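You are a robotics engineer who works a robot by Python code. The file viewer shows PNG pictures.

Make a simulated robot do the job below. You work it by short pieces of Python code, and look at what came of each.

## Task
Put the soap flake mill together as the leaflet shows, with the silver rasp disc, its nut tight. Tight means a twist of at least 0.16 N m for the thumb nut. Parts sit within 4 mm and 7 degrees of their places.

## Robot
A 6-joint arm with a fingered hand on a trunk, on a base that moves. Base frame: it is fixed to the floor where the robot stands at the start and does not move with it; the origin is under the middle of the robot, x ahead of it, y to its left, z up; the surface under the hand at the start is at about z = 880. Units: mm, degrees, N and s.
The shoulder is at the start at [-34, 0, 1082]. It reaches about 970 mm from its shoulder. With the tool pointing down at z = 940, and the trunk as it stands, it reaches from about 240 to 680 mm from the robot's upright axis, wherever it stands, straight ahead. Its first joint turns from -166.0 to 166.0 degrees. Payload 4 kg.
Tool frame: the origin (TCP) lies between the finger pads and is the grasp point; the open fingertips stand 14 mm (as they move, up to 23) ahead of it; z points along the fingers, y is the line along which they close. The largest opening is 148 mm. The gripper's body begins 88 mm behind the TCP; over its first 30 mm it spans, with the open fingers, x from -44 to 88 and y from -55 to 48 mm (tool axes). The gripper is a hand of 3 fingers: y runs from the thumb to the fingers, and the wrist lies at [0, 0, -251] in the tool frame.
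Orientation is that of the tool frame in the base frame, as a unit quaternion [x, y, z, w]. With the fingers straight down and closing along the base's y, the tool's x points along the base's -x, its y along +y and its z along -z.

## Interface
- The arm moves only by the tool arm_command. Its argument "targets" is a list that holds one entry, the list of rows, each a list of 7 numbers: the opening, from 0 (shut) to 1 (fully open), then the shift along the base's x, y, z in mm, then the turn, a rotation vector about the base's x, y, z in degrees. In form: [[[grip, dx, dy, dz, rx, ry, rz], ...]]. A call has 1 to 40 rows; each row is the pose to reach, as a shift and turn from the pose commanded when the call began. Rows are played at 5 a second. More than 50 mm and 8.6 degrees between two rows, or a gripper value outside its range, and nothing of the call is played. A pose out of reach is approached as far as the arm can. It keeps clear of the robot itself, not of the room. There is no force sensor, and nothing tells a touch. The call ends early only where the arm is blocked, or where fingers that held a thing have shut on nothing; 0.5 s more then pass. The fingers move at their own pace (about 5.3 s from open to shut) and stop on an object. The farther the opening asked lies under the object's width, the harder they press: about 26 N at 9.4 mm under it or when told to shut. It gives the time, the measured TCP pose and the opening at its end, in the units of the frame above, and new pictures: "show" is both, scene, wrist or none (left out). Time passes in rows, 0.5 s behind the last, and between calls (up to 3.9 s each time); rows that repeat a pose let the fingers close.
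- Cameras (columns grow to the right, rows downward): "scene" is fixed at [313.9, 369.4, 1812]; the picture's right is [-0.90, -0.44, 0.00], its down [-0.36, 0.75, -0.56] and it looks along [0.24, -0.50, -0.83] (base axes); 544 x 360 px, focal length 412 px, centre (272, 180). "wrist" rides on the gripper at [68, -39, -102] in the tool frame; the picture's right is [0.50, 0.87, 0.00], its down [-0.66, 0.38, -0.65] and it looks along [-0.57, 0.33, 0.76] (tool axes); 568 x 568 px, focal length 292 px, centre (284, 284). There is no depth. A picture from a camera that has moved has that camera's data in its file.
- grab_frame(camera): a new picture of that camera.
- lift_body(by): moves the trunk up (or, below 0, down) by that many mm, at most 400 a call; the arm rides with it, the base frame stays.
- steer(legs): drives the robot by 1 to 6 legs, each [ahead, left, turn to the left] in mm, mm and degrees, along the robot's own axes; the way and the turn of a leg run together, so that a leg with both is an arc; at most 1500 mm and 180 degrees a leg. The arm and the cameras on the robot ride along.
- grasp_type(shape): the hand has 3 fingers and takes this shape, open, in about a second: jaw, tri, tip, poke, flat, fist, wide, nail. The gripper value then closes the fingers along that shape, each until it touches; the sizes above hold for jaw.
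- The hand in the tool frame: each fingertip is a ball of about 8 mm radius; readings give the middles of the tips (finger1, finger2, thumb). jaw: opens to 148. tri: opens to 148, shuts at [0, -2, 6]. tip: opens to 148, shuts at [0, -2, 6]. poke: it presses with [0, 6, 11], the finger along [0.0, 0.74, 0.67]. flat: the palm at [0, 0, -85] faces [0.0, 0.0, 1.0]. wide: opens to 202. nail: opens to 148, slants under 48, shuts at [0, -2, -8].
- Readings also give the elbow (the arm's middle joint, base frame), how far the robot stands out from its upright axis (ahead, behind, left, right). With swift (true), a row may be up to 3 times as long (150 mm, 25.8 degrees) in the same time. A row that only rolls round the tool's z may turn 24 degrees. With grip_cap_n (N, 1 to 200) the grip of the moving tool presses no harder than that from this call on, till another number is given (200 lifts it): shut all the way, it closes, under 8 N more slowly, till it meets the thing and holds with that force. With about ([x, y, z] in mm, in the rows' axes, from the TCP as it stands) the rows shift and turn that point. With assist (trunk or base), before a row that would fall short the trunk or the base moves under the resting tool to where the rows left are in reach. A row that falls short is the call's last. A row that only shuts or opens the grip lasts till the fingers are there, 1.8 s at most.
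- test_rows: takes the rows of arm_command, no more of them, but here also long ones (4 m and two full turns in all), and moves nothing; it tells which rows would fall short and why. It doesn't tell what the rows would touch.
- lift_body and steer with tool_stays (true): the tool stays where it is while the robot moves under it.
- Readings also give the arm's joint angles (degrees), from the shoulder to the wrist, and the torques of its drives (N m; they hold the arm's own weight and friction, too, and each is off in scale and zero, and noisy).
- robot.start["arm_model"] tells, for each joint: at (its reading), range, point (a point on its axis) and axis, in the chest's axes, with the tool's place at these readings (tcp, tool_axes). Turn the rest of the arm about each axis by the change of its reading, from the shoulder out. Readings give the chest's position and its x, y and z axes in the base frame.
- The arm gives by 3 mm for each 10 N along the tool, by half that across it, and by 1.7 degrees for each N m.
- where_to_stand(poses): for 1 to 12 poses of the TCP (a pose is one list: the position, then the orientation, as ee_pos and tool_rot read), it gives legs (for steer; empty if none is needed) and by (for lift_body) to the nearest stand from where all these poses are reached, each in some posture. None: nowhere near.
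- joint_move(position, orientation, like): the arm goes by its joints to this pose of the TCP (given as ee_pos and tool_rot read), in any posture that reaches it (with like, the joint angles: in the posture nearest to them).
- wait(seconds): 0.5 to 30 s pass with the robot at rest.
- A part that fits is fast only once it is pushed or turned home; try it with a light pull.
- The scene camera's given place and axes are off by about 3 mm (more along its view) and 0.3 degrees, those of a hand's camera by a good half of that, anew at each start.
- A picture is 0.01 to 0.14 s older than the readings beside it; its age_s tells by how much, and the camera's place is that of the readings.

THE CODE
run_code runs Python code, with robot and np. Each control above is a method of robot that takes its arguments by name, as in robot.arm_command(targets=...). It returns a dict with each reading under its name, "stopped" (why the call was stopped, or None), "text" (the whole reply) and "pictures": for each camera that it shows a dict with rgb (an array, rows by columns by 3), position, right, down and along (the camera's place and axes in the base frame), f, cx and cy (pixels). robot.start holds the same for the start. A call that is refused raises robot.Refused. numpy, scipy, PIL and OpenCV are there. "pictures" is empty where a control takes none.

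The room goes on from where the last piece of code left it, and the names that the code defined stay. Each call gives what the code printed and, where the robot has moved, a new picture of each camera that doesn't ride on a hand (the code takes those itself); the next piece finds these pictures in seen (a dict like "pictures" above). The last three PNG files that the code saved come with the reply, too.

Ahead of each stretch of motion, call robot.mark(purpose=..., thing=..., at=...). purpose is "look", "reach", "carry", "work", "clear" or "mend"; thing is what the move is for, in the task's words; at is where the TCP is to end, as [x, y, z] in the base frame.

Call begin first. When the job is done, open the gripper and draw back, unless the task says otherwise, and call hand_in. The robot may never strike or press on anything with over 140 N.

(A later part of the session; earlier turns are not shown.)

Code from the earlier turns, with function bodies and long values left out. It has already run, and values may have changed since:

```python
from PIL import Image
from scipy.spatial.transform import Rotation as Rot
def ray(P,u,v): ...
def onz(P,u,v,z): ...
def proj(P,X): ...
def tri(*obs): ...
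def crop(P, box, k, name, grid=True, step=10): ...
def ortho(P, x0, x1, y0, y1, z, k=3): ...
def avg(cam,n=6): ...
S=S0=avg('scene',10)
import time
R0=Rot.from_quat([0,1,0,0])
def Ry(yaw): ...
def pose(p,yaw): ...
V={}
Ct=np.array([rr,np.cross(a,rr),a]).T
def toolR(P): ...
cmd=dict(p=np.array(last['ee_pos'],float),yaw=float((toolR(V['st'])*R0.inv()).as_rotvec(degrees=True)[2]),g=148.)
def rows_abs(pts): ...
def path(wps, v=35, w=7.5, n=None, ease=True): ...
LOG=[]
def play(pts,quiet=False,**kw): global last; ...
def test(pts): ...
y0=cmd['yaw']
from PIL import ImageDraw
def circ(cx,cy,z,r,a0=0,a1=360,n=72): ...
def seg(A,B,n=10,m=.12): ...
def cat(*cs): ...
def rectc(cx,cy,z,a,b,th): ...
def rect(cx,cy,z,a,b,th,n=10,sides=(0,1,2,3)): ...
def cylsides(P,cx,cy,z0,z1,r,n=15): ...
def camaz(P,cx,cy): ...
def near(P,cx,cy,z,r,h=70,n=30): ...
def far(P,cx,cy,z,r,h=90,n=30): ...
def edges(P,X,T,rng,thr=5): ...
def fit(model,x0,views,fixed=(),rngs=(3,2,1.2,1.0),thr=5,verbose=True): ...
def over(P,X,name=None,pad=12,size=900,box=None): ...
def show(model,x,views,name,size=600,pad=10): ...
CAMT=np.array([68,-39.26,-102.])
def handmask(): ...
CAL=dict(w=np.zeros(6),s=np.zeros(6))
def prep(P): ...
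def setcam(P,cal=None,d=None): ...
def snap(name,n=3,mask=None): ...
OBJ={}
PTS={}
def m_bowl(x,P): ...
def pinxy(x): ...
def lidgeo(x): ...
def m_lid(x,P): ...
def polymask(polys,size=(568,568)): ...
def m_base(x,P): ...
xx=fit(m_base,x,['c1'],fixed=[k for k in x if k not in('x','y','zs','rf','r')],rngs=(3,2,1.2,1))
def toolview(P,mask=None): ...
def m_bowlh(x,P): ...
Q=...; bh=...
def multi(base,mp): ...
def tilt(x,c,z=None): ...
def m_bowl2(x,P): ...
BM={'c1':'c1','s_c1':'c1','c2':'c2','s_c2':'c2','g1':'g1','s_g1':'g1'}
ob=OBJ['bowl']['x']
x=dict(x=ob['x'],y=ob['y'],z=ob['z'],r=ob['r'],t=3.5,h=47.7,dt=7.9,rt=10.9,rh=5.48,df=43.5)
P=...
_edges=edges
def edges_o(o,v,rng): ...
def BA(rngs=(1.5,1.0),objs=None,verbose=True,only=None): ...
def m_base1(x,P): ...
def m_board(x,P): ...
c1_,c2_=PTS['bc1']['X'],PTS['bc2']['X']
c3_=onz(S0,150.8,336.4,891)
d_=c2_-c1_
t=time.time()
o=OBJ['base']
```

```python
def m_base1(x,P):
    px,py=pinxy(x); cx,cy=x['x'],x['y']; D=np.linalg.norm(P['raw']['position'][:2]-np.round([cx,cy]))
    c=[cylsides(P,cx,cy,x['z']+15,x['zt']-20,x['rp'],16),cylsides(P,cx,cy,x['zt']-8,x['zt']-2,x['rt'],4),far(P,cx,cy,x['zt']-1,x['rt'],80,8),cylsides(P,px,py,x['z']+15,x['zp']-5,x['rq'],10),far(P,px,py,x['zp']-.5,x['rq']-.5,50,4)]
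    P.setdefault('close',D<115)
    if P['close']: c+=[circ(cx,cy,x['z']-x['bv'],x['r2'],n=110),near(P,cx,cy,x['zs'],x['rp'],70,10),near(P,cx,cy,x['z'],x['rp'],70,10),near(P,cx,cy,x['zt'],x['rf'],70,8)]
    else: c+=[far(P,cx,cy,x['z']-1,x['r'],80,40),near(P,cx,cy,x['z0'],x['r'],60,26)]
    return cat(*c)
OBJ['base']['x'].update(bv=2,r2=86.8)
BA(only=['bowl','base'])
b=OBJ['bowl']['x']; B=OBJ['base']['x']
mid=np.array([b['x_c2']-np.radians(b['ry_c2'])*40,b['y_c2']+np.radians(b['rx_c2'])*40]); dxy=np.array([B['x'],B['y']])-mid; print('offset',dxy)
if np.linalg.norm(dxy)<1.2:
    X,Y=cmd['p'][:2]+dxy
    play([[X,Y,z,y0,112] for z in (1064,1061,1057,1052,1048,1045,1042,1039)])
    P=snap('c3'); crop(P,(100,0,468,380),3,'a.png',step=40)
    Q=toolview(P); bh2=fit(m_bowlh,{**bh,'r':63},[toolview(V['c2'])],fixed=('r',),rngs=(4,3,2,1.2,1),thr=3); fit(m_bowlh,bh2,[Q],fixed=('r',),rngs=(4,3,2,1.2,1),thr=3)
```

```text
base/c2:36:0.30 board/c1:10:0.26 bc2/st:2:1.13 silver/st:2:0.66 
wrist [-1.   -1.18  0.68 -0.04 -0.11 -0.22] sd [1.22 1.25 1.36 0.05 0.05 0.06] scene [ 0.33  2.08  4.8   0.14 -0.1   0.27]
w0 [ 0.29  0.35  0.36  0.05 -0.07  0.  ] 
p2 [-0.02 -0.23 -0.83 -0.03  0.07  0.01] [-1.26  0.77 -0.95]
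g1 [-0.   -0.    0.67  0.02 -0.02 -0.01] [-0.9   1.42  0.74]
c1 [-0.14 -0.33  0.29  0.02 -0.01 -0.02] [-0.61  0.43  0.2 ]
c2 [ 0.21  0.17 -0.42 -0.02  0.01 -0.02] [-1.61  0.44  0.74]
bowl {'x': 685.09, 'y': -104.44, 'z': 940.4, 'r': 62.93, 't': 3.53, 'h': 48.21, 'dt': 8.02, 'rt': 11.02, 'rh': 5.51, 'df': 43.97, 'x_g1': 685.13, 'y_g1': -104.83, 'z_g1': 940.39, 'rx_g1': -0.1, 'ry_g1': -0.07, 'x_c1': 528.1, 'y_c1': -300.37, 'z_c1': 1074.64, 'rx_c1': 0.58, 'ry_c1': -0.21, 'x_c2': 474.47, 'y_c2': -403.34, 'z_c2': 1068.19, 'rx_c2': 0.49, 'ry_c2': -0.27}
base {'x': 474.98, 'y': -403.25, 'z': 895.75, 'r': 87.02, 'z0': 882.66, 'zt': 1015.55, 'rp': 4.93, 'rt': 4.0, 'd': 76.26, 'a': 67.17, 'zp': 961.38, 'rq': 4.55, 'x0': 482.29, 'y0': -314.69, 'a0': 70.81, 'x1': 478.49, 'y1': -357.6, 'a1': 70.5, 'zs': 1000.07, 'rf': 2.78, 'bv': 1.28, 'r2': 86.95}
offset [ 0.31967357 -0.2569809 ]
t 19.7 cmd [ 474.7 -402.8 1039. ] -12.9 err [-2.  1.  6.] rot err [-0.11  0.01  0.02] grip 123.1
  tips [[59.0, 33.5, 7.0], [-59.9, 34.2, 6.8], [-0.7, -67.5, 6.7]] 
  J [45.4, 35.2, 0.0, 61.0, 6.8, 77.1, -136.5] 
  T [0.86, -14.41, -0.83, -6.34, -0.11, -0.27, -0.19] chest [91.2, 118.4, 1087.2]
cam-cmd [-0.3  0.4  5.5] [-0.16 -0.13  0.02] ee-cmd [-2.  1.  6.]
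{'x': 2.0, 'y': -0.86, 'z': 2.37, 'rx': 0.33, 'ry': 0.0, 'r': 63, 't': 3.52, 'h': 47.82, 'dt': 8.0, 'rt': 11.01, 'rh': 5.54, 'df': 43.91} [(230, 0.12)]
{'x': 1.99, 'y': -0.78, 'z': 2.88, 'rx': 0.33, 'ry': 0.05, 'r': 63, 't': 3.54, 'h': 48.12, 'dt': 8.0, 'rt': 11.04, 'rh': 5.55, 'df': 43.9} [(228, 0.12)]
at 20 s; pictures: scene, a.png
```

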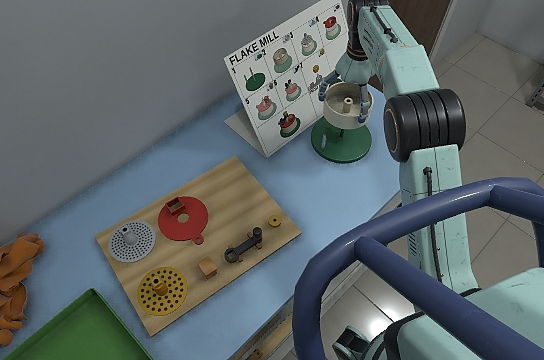

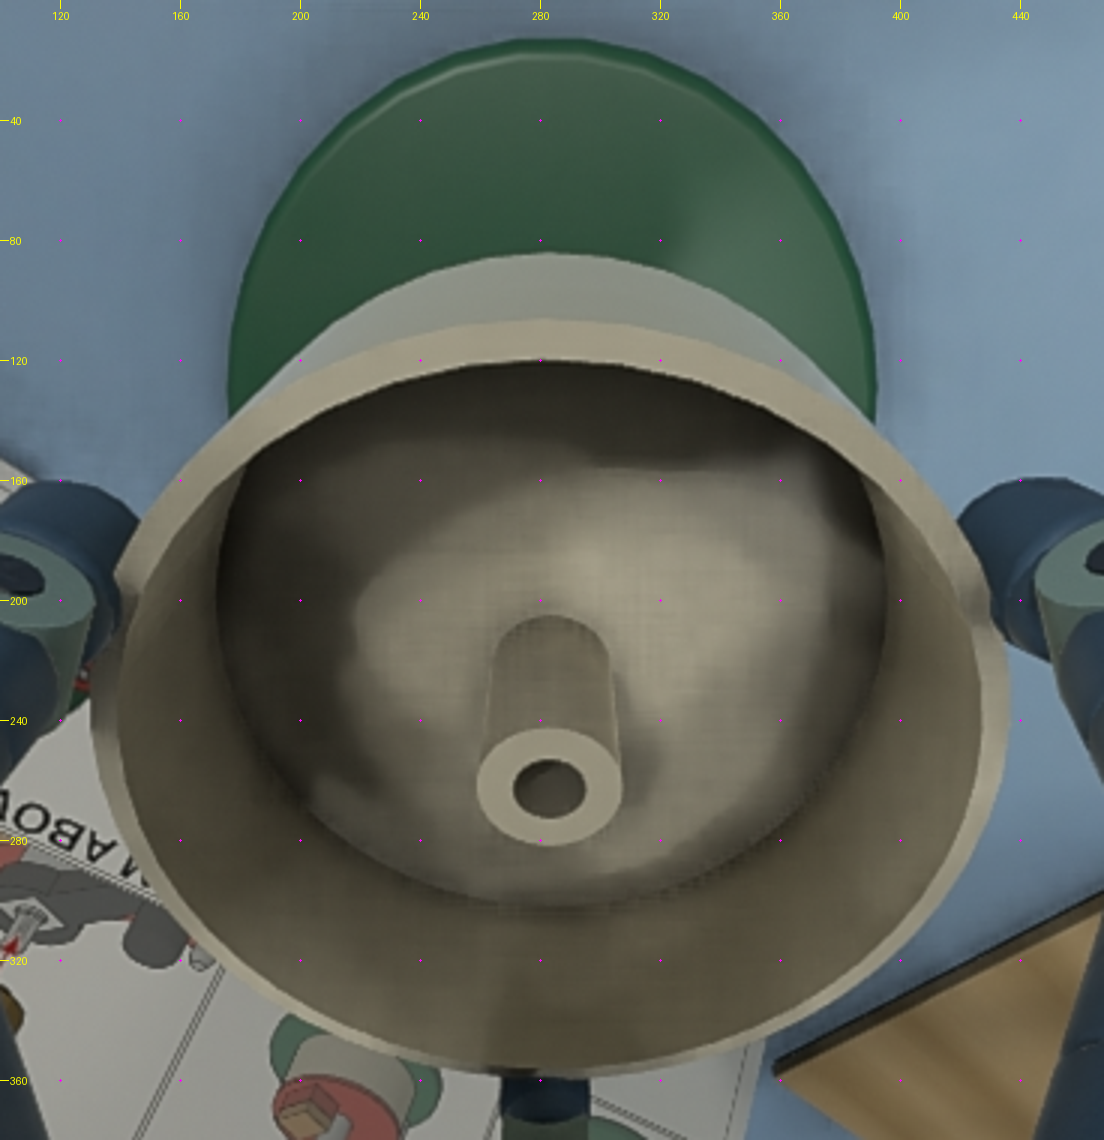

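```python
BM.update({'c3':'c3','s_c3':'c3'}); b=OBJ['bowl']['x']
b.update(x_c3=b['x_c2']+.5,y_c3=b['y_c2'],z_c3=1047.7,rx_c3=.2,ry_c3=-.1); OBJ['bowl']['views']+=['c3','s_c3']
OBJ['base']['views']+=['c3']; OBJ['base']['masks']['c3']=OBJ['base']['masks']['c2']
OBJ['board']['views']+=['c3']; OBJ['board']['masks']['c3']=~polymask([[(360,350),(400,328),(465,292),(465,305),(432,410),(360,362)]])
BA(rngs=(2,1.5,1),only=['bowl','base'])
B=OBJ['base']['x']
bot=np.array([b['x_c3']-np.radians(b['ry_c3'])*48,b['y_c3']+np.radians(b['rx_c3'])*48]); print(np.array([B['x'],B['y']])-bot)
for v in ['c2','c3']:
    e,n,ok=edges_o('base',v,2); X=m_base(B,V[v])[0]; r=((proj(V[v],X)-e)*n).sum(1)
    print(v,[(int(np.degrees(np.arctan2(p[1]-B['y'],p[0]-B['x']))%360),round(float(q),1)) for p,q in zip(X[ok],r[ok])])
o=OBJ['base']; over('c3',o['m'](o['x'],V['c3'])[0],'a.png',box=(170,5,400,150),size=1200)
```

```text
bc2/st:2:1.13 silver/st:2:0.64 
wrist [-0.94 -1.04  0.68 -0.07 -0.11 -0.19] sd [1.21 1.25 1.35 0.05 0.05 0.06] scene [ 0.44  2.21  4.66  0.14 -0.11  0.25]
p2 [-0.02 -0.29 -0.9  -0.04  0.07  0.01] [-1.25  0.72 -1.02]
g1 [-0.02 -0.03  0.63  0.02 -0.02 -0.  ] [-0.91  1.39  0.7 ]
c1 [-0.23 -0.32  0.44  0.02 -0.01 -0.03] [-0.7   0.44  0.36]
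c2 [ 0.2   0.44 -0.64 -0.01  0.01 -0.02] [-1.62  0.7   0.52]
c3 [ 0.32 -0.2   0.32  0.02 -0.04 -0.  ] [-0.82  0.49  6.08]
bowl {'x': 685.08, 'y': -104.32, 'z': 940.35, 'r': 62.93, 't': 3.52, 'h': 48.23, 'dt': 8.01, 'rt': 11.02, 'rh': 5.51, 'df': 43.98, 'x_g1': 685.1, 'y_g1': -104.71, 'z_g1': 940.36, 'rx_g1': -0.07, 'ry_g1': -0.07, 'x_c1': 528.0, 'y_c1': -300.21, 'z_c1': 1074.79, 'rx_c1': 0.61, 'ry_c1': -0.21, 'x_c2': 474.44, 'y_c2': -402.92, 'z_c2': 1067.99, 'rx_c2': 0.52, 'ry_c2': -0.26, 'x_c3': 475.57, 'y_c3': -403.32, 'z_c3': 1048.07, 'rx_c3': 0.24, 'ry_c3': -0.13}
base {'x': 474.92, 'y': -403.55, 'z': 895.14, 'r': 87.17, 'z0': 882.31, 'zt': 1014.89, 'rp': 4.97, 'rt': 3.98, 'd': 76.25, 'a': 67.04, 'zp': 961.17, 'rq': 4.52, 'x0': 482.42, 'y0': -314.52, 'a0': 70.89, 'x1': 478.49, 'y1': -357.6, 'a1': 70.5, 'zs': 999.12, 'rf': 2.87, 'bv': 2.9, 'r2': 87.83}
[-0.76299154 -0.42950915]
c2 [(121, 0.2), (124, -0.1), (127, -0.2), (130, 0.0), (134, -0.1), (137, -0.1), (140, 0.0), (144, -0.2), (147, 0.0), (150, -0.1), (153, -0.1), (157, 0.1), (160, -0.2), (163, 0.0), (166, 0.2), (170, -0.2), (173, 0.1), (176, 0.0), (180, -0.1), (183, 0.2), (186, 0.0), (189, -0.2), (193, 0.5), (196, 0.0), (199, 0.1), (202, 0.1), (206, 0.0), (209, 0.0), (212, 0.1), (215, -0.1), (219, 0.2), (222, -0.1), (225, -0.1), (229, 0.2), (232, -0.1), (235, -0.1), (238, 0.1), (242, -0.1), (245, 0.0), (248, 0.0), (252, -0.1), (255, 0.1), (258, 0.0), (261, 0.1), (265, 0.2), (268, 0.1), (271, -0.1)]
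c3 [(121, 0.4), (124, 0.0), (127, 0.2), (130, 0.2), (134, 0.0), (137, 0.0), (140, 0.1), (144, -0.1), (147, 0.1), (150, 0.0), (153, -0.1), (157, 0.4), (160, -0.1), (163, 0.0), (166, 0.2), (170, -0.1), (173, 0.1), (176, 0.1), (180, 0.0), (183, 0.2), (186, -0.1), (189, 0.1), (193, 0.2), (196, -0.2), (199, -0.1), (202, 0.4), (206, -0.1), (209, 0.0), (212, 0.1), (215, -0.1), (219, 0.2), (222, -0.1), (225, -0.1), (229, 0.2), (232, -0.1), (235, -0.1), (238, 0.1), (242, -0.1), (245, 0.0), (248, -0.1), (252, -0.2), (255, 0.1), (258, 0.0), (261, 0.0), (265, 0.1), (268, 0.1), (271, -0.1)]
at 20 s; pictures: a.png
```

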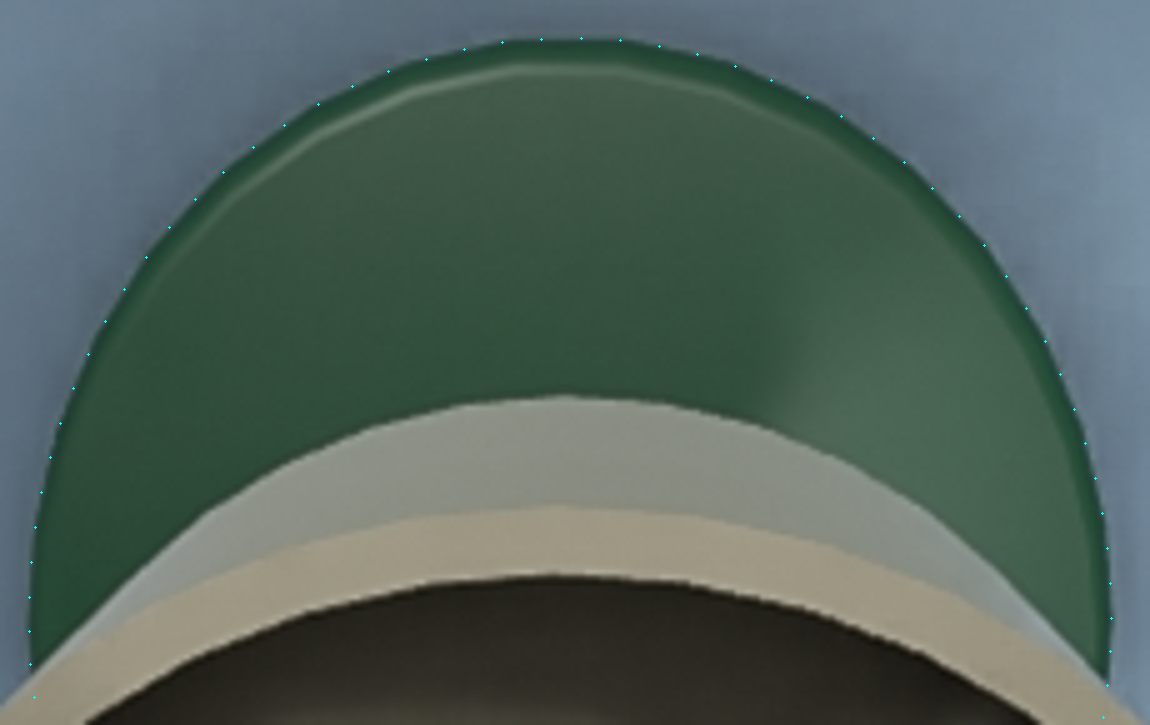

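```python
X,Y=474.2,-403.4
pts=[[X,Y,1045.5,y0,112],[X,Y,1045,y0,112],[X,Y,1043.5,y0,112]]
for i,a in enumerate(np.radians([200,290,380,470])): pts.append([X+.8*np.cos(a),Y+.8*np.sin(a),1043-.25*i,y0,112])
pts+=[[X,Y,1041,y0,112],[X,Y,1039,y0,112]]
play(pts)
P=snap('c4')
```

```text
t 21.6 cmd [ 474.2 -403.4 1039. ] -12.9 err [-0.6 -1.3  5.3] rot err [-0.01 -0.11  0.02] grip 123.1
  tips [[59.0, 33.5, 7.0], [-59.9, 34.2, 6.8], [-0.7, -67.5, 6.7]] 
  J [45.5, 35.1, 0.0, 61.1, 6.9, 77.0, -136.7] 
  T [1.73, -15.86, -0.72, -5.5, -0.3, 0.17, -0.33] chest [91.5, 118.2, 1087.2]
cam-cmd [-0.3  0.5  5.5] [-0.16 -0.2  -0.01] ee-cmd [-0.6 -1.3  5.3]
at 22 s; pictures: scene
```

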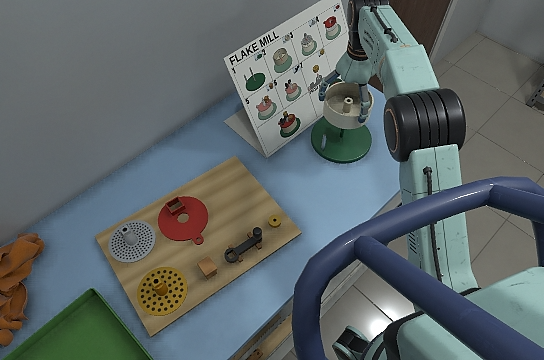

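```python
def addbowl(n,prev):
    BM.update({n:n,'s_'+n:n}); b=OBJ['bowl']['x']
    b.update({k+'_'+n:b[k+'_'+prev] for k in ('x','y','z','rx','ry')}); OBJ['bowl']['views']+=[n,'s_'+n]
    for o in ('base','board'): OBJ[o]['views']+=[n]; OBJ[o]['masks'][n]=OBJ[o]['masks'][prev]
addbowl('c4','c3')
BA(rngs=(2,1.5,1),only=['bowl','base'])
b=OBJ['bowl']['x'];B=OBJ['base']['x']
for n in ('c2','c3','c4'):
    bot=np.array([b['x_'+n]-np.radians(b['ry_'+n])*48,b['y_'+n]+np.radians(b['rx_'+n])*48]); print(n,np.array([B['x'],B['y']])-bot)
d=V['c4']['rgb'].astype(int)-V['c3']['rgb']; Image.fromarray(np.clip(128+3*d,0,255).astype('u1')).resize((1136,1136)).save('a.png')
d=V['s_c4']['rgb'].astype(int)-V['s_c2']['rgb']; crop(np.clip(128+3*d,0,255).astype('u1'),(300,55,400,170),8,'b.png')
for c,r in LOG: print(c['p'].round(1),r['joint torques'])
```

```text
bc2/st:2:1.13 silver/st:2:0.64 
wrist [-0.87 -1.06  0.69 -0.08 -0.1  -0.19] sd [1.21 1.24 1.35 0.05 0.05 0.06] scene [ 0.41  2.3   4.81  0.15 -0.11  0.25]
g1 [ 0.01 -0.02  0.59  0.02 -0.02 -0.  ] [-0.88  1.4   0.66]
c1 [-0.21 -0.37  0.37  0.02 -0.01 -0.03] [-0.68  0.39  0.29]
c2 [ 0.2   0.35 -0.7  -0.02  0.01 -0.02] [-1.62  0.62  0.46]
c3 [ 0.34 -0.28  0.24  0.01 -0.04 -0.01] [-0.8   0.41  5.99]
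c4 [-0.08  0.34  0.36  0.03  0.    0.02] [-0.53 -0.05  5.76]
bowl {'x': 685.05, 'y': -104.28, 'z': 940.25, 'r': 62.95, 't': 3.52, 'h': 48.23, 'dt': 8.0, 'rt': 11.02, 'rh': 5.51, 'df': 43.96, 'x_g1': 685.07, 'y_g1': -104.67, 'z_g1': 940.27, 'rx_g1': -0.07, 'ry_g1': -0.06, 'x_c1': 527.95, 'y_c1': -300.22, 'z_c1': 1074.68, 'rx_c1': 0.61, 'ry_c1': -0.2, 'x_c2': 474.38, 'y_c2': -402.98, 'z_c2': 1067.88, 'rx_c2': 0.52, 'ry_c2': -0.25, 'x_c3': 475.54, 'y_c3': -403.37, 'z_c3': 1047.95, 'rx_c3': 0.25, 'ry_c3': -0.12, 'x_c4': 475.47, 'y_c4': -403.77, 'z_c4': 1048.07, 'rx_c4': -0.16, 'ry_c4': 0.17}
base {'x': 474.88, 'y': -403.6, 'z': 894.97, 'r': 87.19, 'z0': 882.15, 'zt': 1014.73, 'rp': 4.98, 'rt': 3.97, 'd': 76.28, 'a': 67.01, 'zp': 961.09, 'rq': 4.53, 'x0': 482.36, 'y0': -314.53, 'a0': 70.89, 'x1': 478.49, 'y1': -357.6, 'a1': 70.5, 'zs': 998.93, 'rf': 2.9, 'bv': 3.05, 'r2': 87.87}
c2 [ 0.28619163 -1.05186455]
c3 [-0.75614907 -0.4315917 ]
c4 [-0.44384588  0.3063955 ]
[ 435. -262. 1072.] [1.18, -14.51, -0.83, -9.91, -0.06, -0.03, -0.31]
[ 679. -106.  988.] [0.41, -20.29, -0.68, -9.73, -0.01, -0.03, -0.33]
[ 684.5 -105.   937. ] [-0.15, -20.22, -0.76, -9.1, -0.09, -0.11, -0.21]
[ 527.  -299.5 1072. ] [0.55, -19.69, -0.67, -10.53, -0.11, -0.05, -0.24]
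[ 474.4 -402.5 1065. ] [1.3, -22.06, -0.9, -10.68, -0.14, -0.06, -0.26]
[ 474.7 -402.8 1039. ] [0.86, -14.41, -0.83, -6.34, -0.11, -0.27, -0.19]
[ 474.2 -403.4 1039. ] [1.73, -15.86, -0.72, -5.5, -0.3, 0.17, -0.33]
at 22 s; pictures: a.png, b.png
```

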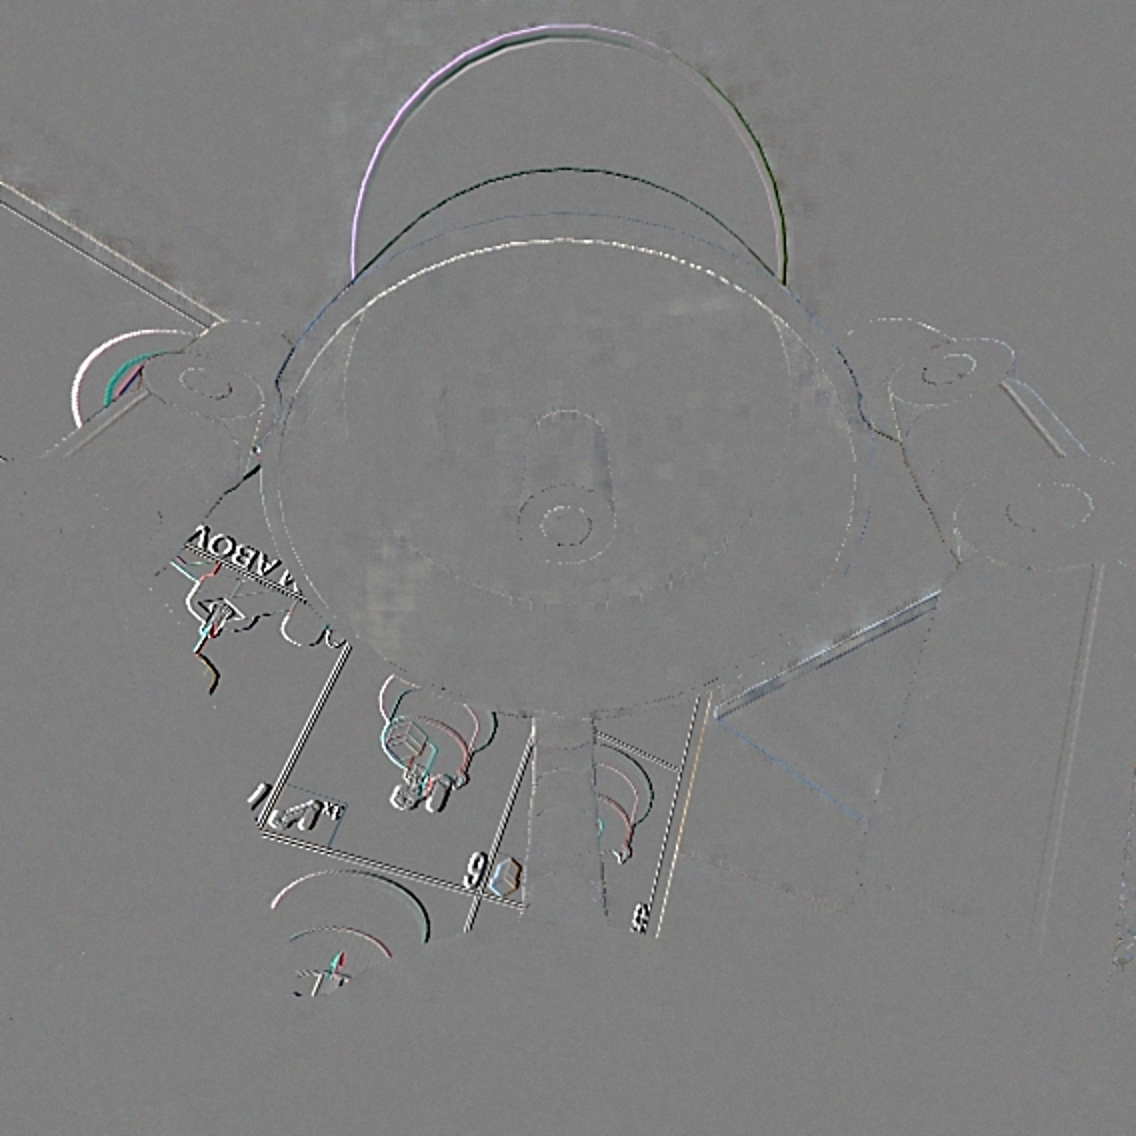

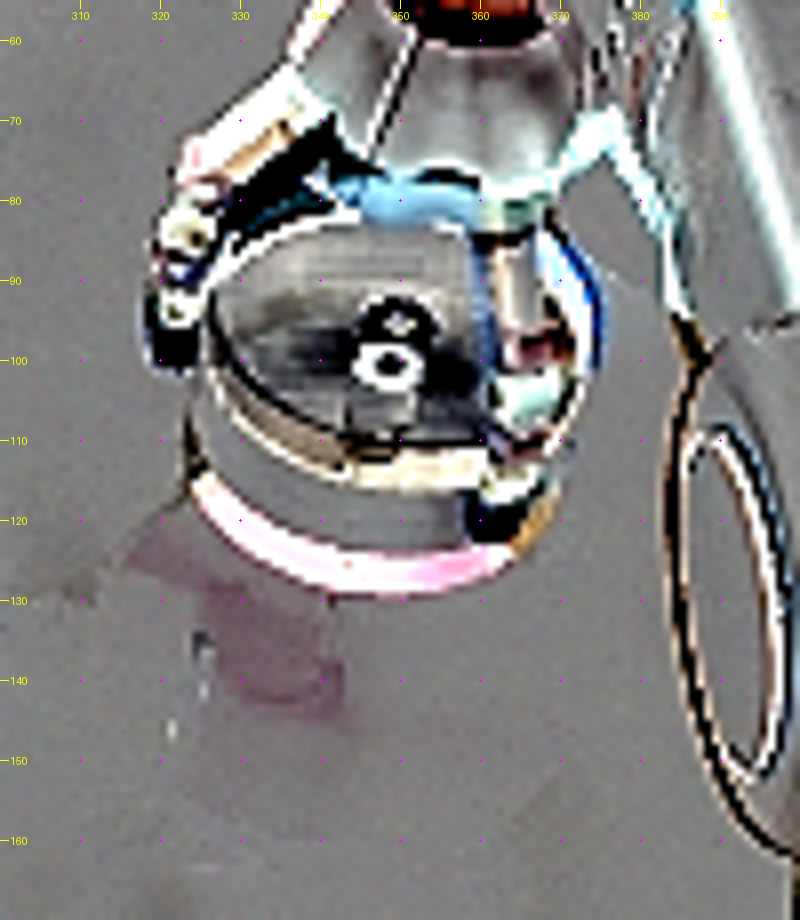

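```python
X,Y=473.75,-403.0
play([[X,Y,z,y0,112] for z in (1046.5,1047,1046,1045,1044,1043,1041,1039)])
P=snap('c5')
addbowl('c5','c4'); OBJ['bowl']['x']['z_c5']=P['tcp'][2]+3
BA(rngs=(3,2,1.5,1),only=['bowl'])
b=OBJ['bowl']['x'];B=OBJ['base']['x']
for n in ('c2','c3','c4','c5'):
    bot=np.array([b['x_'+n]-np.radians(b['ry_'+n])*48,b['y_'+n]+np.radians(b['rx_'+n])*48]); print(n,np.array([B['x'],B['y']])-bot)
```

```text
t 23.6 cmd [ 473.8 -403.  1039. ] -12.9 err [-0.4  0.4  0.3] rot err [0.   0.   0.13] grip 123.2
  tips [[59.0, 33.5, 7.0], [-59.9, 34.2, 6.8], [-0.7, -67.5, 6.7]] 
  J [45.4, 35.3, 0.0, 61.5, 6.9, 76.7, -136.6] 
  T [1.74, -21.17, -0.85, -10.74, -0.06, -0.05, -0.34] chest [90.7, 117.9, 1086.9]
cam-cmd [-0.8  0.8  0.8] [ 0.04 -0.11  0.11] ee-cmd [-0.4  0.4  0.3]
bc2/st:2:1.13 silver/st:2:0.64 
wrist [-0.9  -0.93  0.69 -0.09 -0.09 -0.18] sd [1.2  1.24 1.35 0.05 0.05 0.06] scene [ 0.39  2.01  4.76  0.18 -0.12  0.24]
c1 [-0.23 -0.31  0.25  0.01 -0.02 -0.03] [-0.7   0.45  0.17]
c2 [ 0.22  0.45 -0.83 -0.02  0.02 -0.02] [-1.6   0.72  0.33]
c3 [ 0.34 -0.17  0.1   0.01 -0.03 -0.01] [-0.79  0.51  5.86]
c4 [-0.07  0.46  0.19  0.03  0.    0.01] [-0.52  0.06  5.59]
c5 [ 0.06 -0.42  0.72  0.02 -0.01  0.  ] [-0.49  0.2   1.25]
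bowl {'x': 685.08, 'y': -104.16, 'z': 940.24, 'r': 62.93, 't': 3.52, 'h': 48.29, 'dt': 8.01, 'rt': 11.03, 'rh': 5.51, 'df': 43.98, 'x_g1': 685.09, 'y_g1': -104.56, 'z_g1': 940.27, 'rx_g1': -0.04, 'ry_g1': -0.06, 'x_c1': 527.97, 'y_c1': -300.06, 'z_c1': 1074.59, 'rx_c1': 0.61, 'ry_c1': -0.21, 'x_c2': 474.43, 'y_c2': -402.77, 'z_c2': 1067.79, 'rx_c2': 0.53, 'ry_c2': -0.25, 'x_c3': 475.58, 'y_c3': -403.15, 'z_c3': 1047.84, 'rx_c3': 0.26, 'ry_c3': -0.12, 'x_c4': 475.41, 'y_c4': -404.17, 'z_c4': 1047.5, 'rx_c4': 0.3, 'ry_c4': -0.25, 'x_c5': 474.86, 'y_c5': -403.58, 'z_c5': 1042.74, 'rx_c5': 0.4, 'ry_c5': -0.13}
c2 [ 0.23199912 -1.02976267]
c3 [-0.8046051  -0.41314607]
c4 [-0.75080753  0.57087786]
c5 [-0.09271543 -0.10472424]
at 24 s; pictures: scene
```

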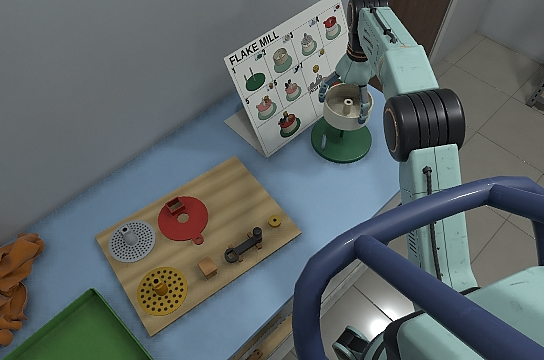

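```python
play(path([[473.75,-403.1,938.3,y0,112]],v=13))
P=snap('c6'); crop(P,(0,0,568,568),2,'a.png',step=40)
```

```text
t 26.0 cmd [ 473.8 -403.1  938.3] -12.9 err [-1.4  0.8  2.8] rot err [-0.23  0.03  0.13] grip 123.5
  tips [[59.0, 33.5, 7.0], [-59.9, 34.2, 6.8], [-0.7, -67.5, 6.7]] 
  J [44.3, 39.5, 0.0, 70.4, 7.2, 63.3, -137.1] 
  T [0.94, -18.24, -0.92, -8.57, -0.08, -0.11, -0.24] chest [90.6, 118.3, 1087.0]
cam-cmd [-1.1  1.6  2.7] [-0.25 -0.06 -0.03] ee-cmd [-1.4  0.8  2.8]
at 26 s; pictures: scene, a.png
```

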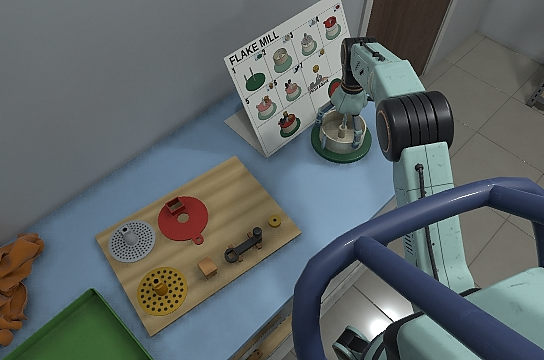

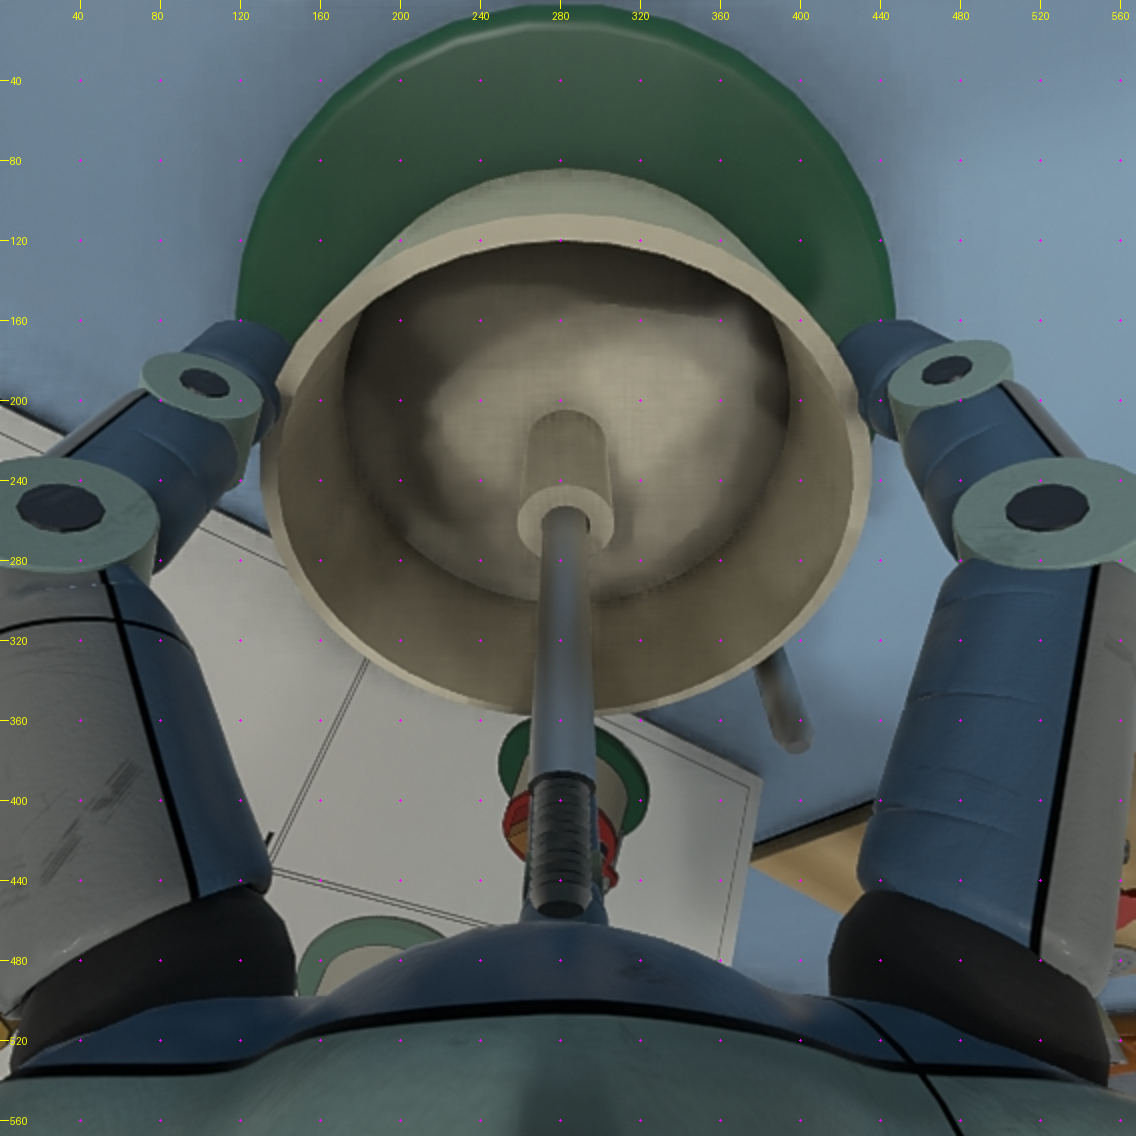

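```python
BM['c6']='c6'; b.update(x_c6=474.8,y_c6=-403.2,z_c6=943.5,rx_c6=0,ry_c6=0); OBJ['bowl']['views'].append('c6')
OBJ['base']['views'].append('c6'); OBJ['base']['masks']['c6']=~polymask([[(100,0),(468,0),(468,150),(425,150),(370,90),(284,60),(200,90),(140,150),(100,150)],[(262,282),(302,282),(304,352),(262,352)],[(378,338),(398,322),(415,380),(390,385)],[(270,450),(292,450),(292,461),(270,461)],[(268,380),(294,380),(294,390),(268,390)]])
def m_disc(x,P):
    cx,cy,z=x['x'],x['y'],x['z']
    c=[far(P,cx,cy,z+x['t'],x['r'],88,40),near(P,cx,cy,z,x['r'],60,30),cylsides(P,cx,cy,z+8,z+x['hs']-2,x['rb'],10),near(P,cx,cy,z+x['t'],x['rb'],70,8),circ(cx,cy,z+x['h'],x['rh'],n=10)]
    return tilt(x,cat(*c))
dv=['s0','w0','st','p1','p2']
ds=fit(m_disc,dict(x=817,y=130,z=892,t=3,r=57,rb=13,hs=52,h=62,rh=5.5),dv,fixed=('hs','rh'),rngs=(3,2,1.5,1))
OBJ['disc']=dict(m=m_disc,x=ds,views=dv,fixed=('hs','rh'))
BA(rngs=(2,1.5,1),only=['base','disc','lid','board'])
show(m_disc,OBJ['disc']['x'],['s0','st','p1','p2'],'a.png')
o=OBJ['base']; over('c6',o['m'](o['x'],V['c6'])[0],'b.png',size=1200)
crop(V['c6'],(250,370,315,470),10,'c.png')
```

```text
{'x': 818.53, 'y': 131.25, 'z': 891.46, 't': 3.77, 'r': 56.28, 'rb': 13.35, 'hs': 52, 'h': 62.23, 'rh': 5.5} [(107, 0.27), (90, 0.25), (96, 0.13), (67, 0.12), (38, 0.21)]
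disc/s0:107:0.28 bc2/st:2:1.12 silver/st:2:0.64 
wrist [-0.93 -0.84  0.74 -0.13 -0.06 -0.16] sd [1.19 1.23 1.34 0.04 0.04 0.06] scene [ 0.65  1.81  5.12  0.2  -0.1   0.24]
c2 [ 0.14  0.47 -0.83 -0.02  0.02 -0.02] [-1.69  0.73  0.33]
c3 [ 0.26 -0.14  0.12  0.01 -0.03 -0.  ] [-0.88  0.55  5.88]
c4 [-0.16  0.49  0.21  0.03  0.01  0.02] [-0.61  0.1   5.61]
c5 [-0.03 -0.39  0.75  0.02 -0.01  0.  ] [-0.58  0.23  1.28]
c6 [ 0.48 -0.06 -0.21  0.02 -0.   -0.  ] [-0.79  1.16  2.54]
base {'x': 474.73, 'y': -403.03, 'z': 894.93, 'r': 87.11, 'z0': 881.98, 'zt': 1015.06, 'rp': 4.98, 'rt': 3.91, 'd': 76.23, 'a': 67.06, 'zp': 961.03, 'rq': 4.67, 'x0': 482.26, 'y0': -314.14, 'a0': 70.95, 'x1': 478.49, 'y1': -357.6, 'a1': 70.5, 'zs': 999.09, 'rf': 2.92, 'bv': 3.07, 'r2': 87.81}
disc {'x': 818.4, 'y': 131.26, 'z': 891.69, 't': 3.64, 'r': 56.34, 'rb': 13.35, 'hs': 52, 'h': 62.33, 'rh': 5.5}
lid {'x': 739.79, 'y': 23.32, 'z': 896.62, 't': 4.52, 'r': 63.29, 'rh': 14.72, 'a': -26.99, 'dc': 35.31, 'de': 76, 're': 13.19, 'zc': 914.91, 'ia': 27.4, 'ib': 34.0, 'oa': 33.78, 'ob': 33.95}
board {'x': 682.59, 'y': 43.3, 'z': 891.06, 'a': 299.55, 'b': 419.33, 'th': -27.31}
at 26 s; pictures: a.png, b.png, c.png
```

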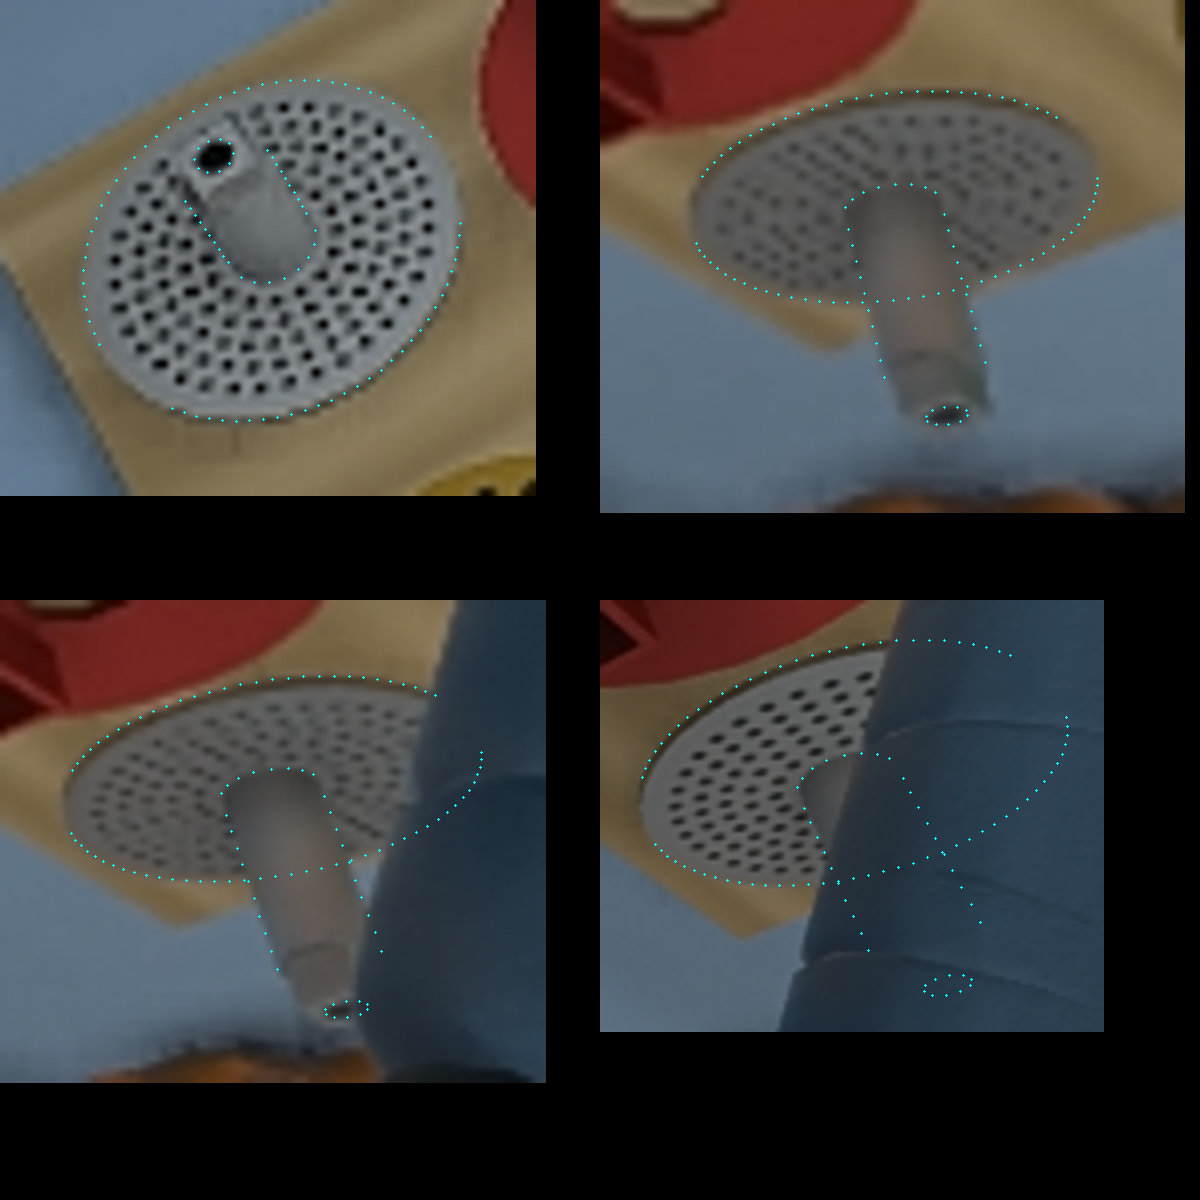

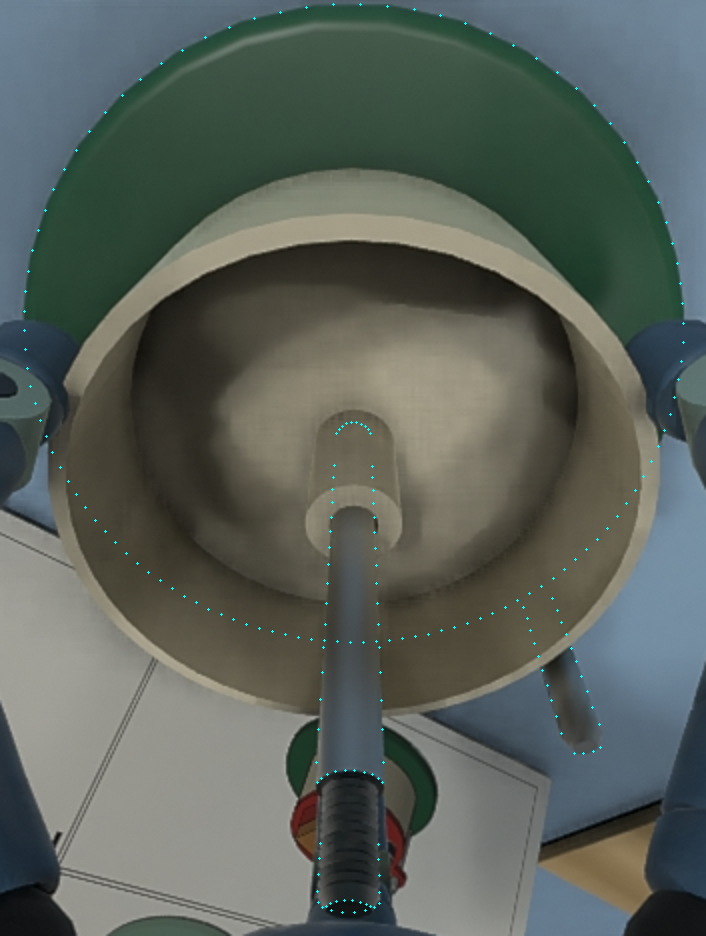

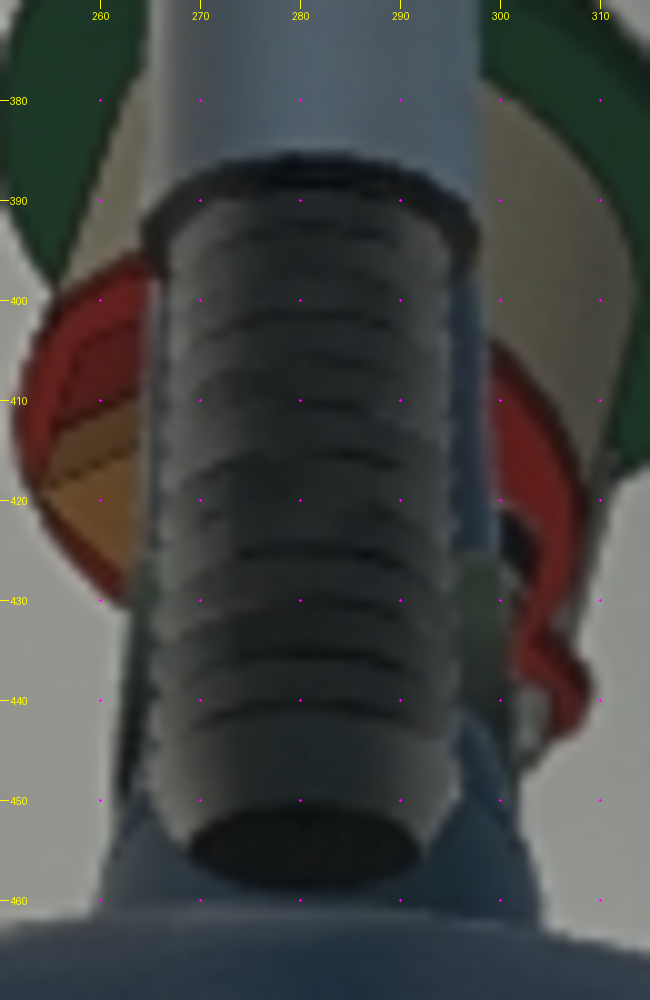

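```python
X,Y=cmd['p'][:2]
test([[X,Y,1040,y0,140],[790,92,1000,-17,60],[816,128,971,-17,50],[818,131.3,926,-17,42]])
robot.mark(purpose='clear',thing='bowl',at=[480,-392,1042])
play([[X,Y,939.5,y0,126],[X,Y,940,y0,132],[X,Y,941,y0,138],[X,Y,948,y0,138],[X,Y,968,y0,138],[X,Y,995,y0,138],[X+1,Y+2,1022,y0,134],[X+6,Y+11,1042,y0,128]])
P=snap('r1'); crop(P,(0,0,568,568),2,'a.png',step=40)
```

```text
every row is in reach
fingertips at the last pose, as now bent (base frame): [[771.0, 181.0, 919.0], [884.0, 146.0, 919.0], [798.0, 67.0, 919.0]]
t 28.5 cmd [ 479.8 -392.1 1042. ] -12.9 err [-0.9  1.4  0.6] rot err [-0.11  0.01  0.13] grip 119.9
  tips [[52.7, 30.7, 8.6], [-51.5, 30.1, 8.1], [0.1, -64.3, 8.1]] 
  J [44.3, 33.7, 0.0, 63.6, 6.8, 75.9, -135.6] 
  T [1.85, -20.4, -0.85, -10.87, -0.05, 0.07, -0.3] chest [90.7, 118.0, 1086.9]
cam-cmd [-1.   1.8  0.5] [ 0.14 -0.13 -0.01] ee-cmd [-0.9  1.4  0.6]
at 29 s; pictures: scene, a.png
```

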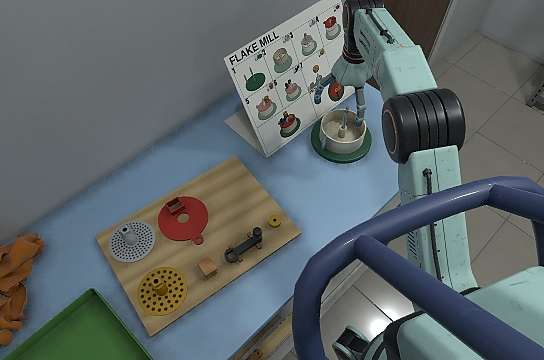

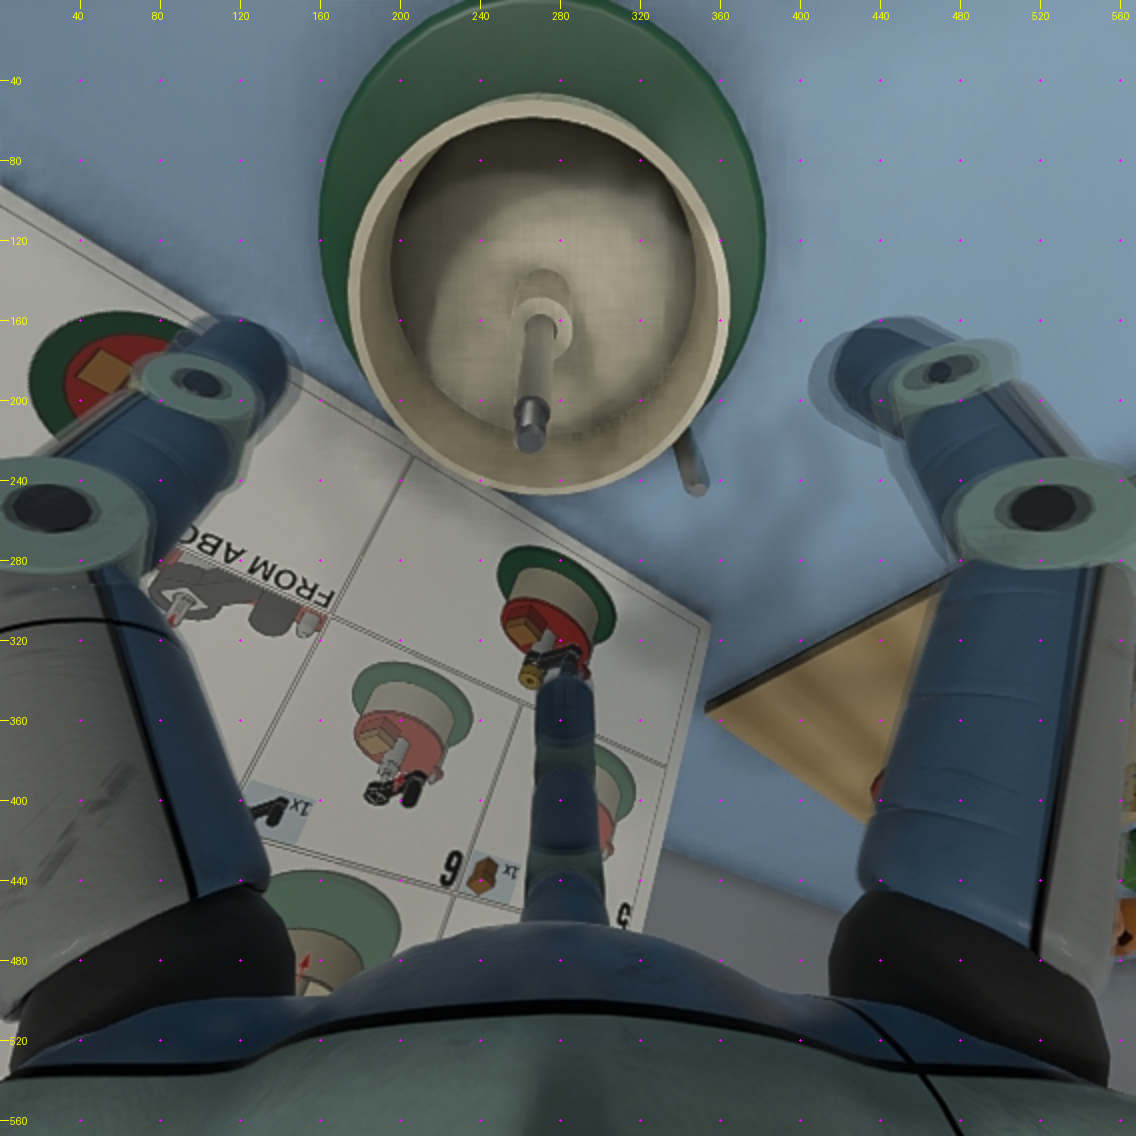

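```python
robot.mark(purpose='reach',thing='silver rasp disc',at=[818,131,926])
play(path([[610,-170,1035,-14.5,100],[788,92,998,-17,62],[816,128,971,-17,54],[818,131.3,945,-17,50]],v=40))
P=snap('d0'); crop(P,(0,0,568,568),2,'a.png',step=40)
```

```text
t 33.1 cmd [818.  131.3 945. ] -17.0 err [-0.3  1.9 -1.5] rot err [-0.13 -0.1   0.09] grip 50.8
  tips [[28.3, 16.5, 6.3], [-28.1, 16.0, 4.9], [-0.1, -33.2, 5.5]] 
  J [-15.2, 53.8, 0.0, 37.2, -2.6, 79.8, -70.5] 
  T [-0.88, -25.13, -0.94, -10.09, -0.02, -0.03, -0.36] chest [90.6, 118.0, 1086.9]
cam-cmd [ 0.1  3.6 -0.7] [-0.07 -0.21  0.13] ee-cmd [-0.3  1.9 -1.5]
at 33 s; pictures: scene, a.png
```

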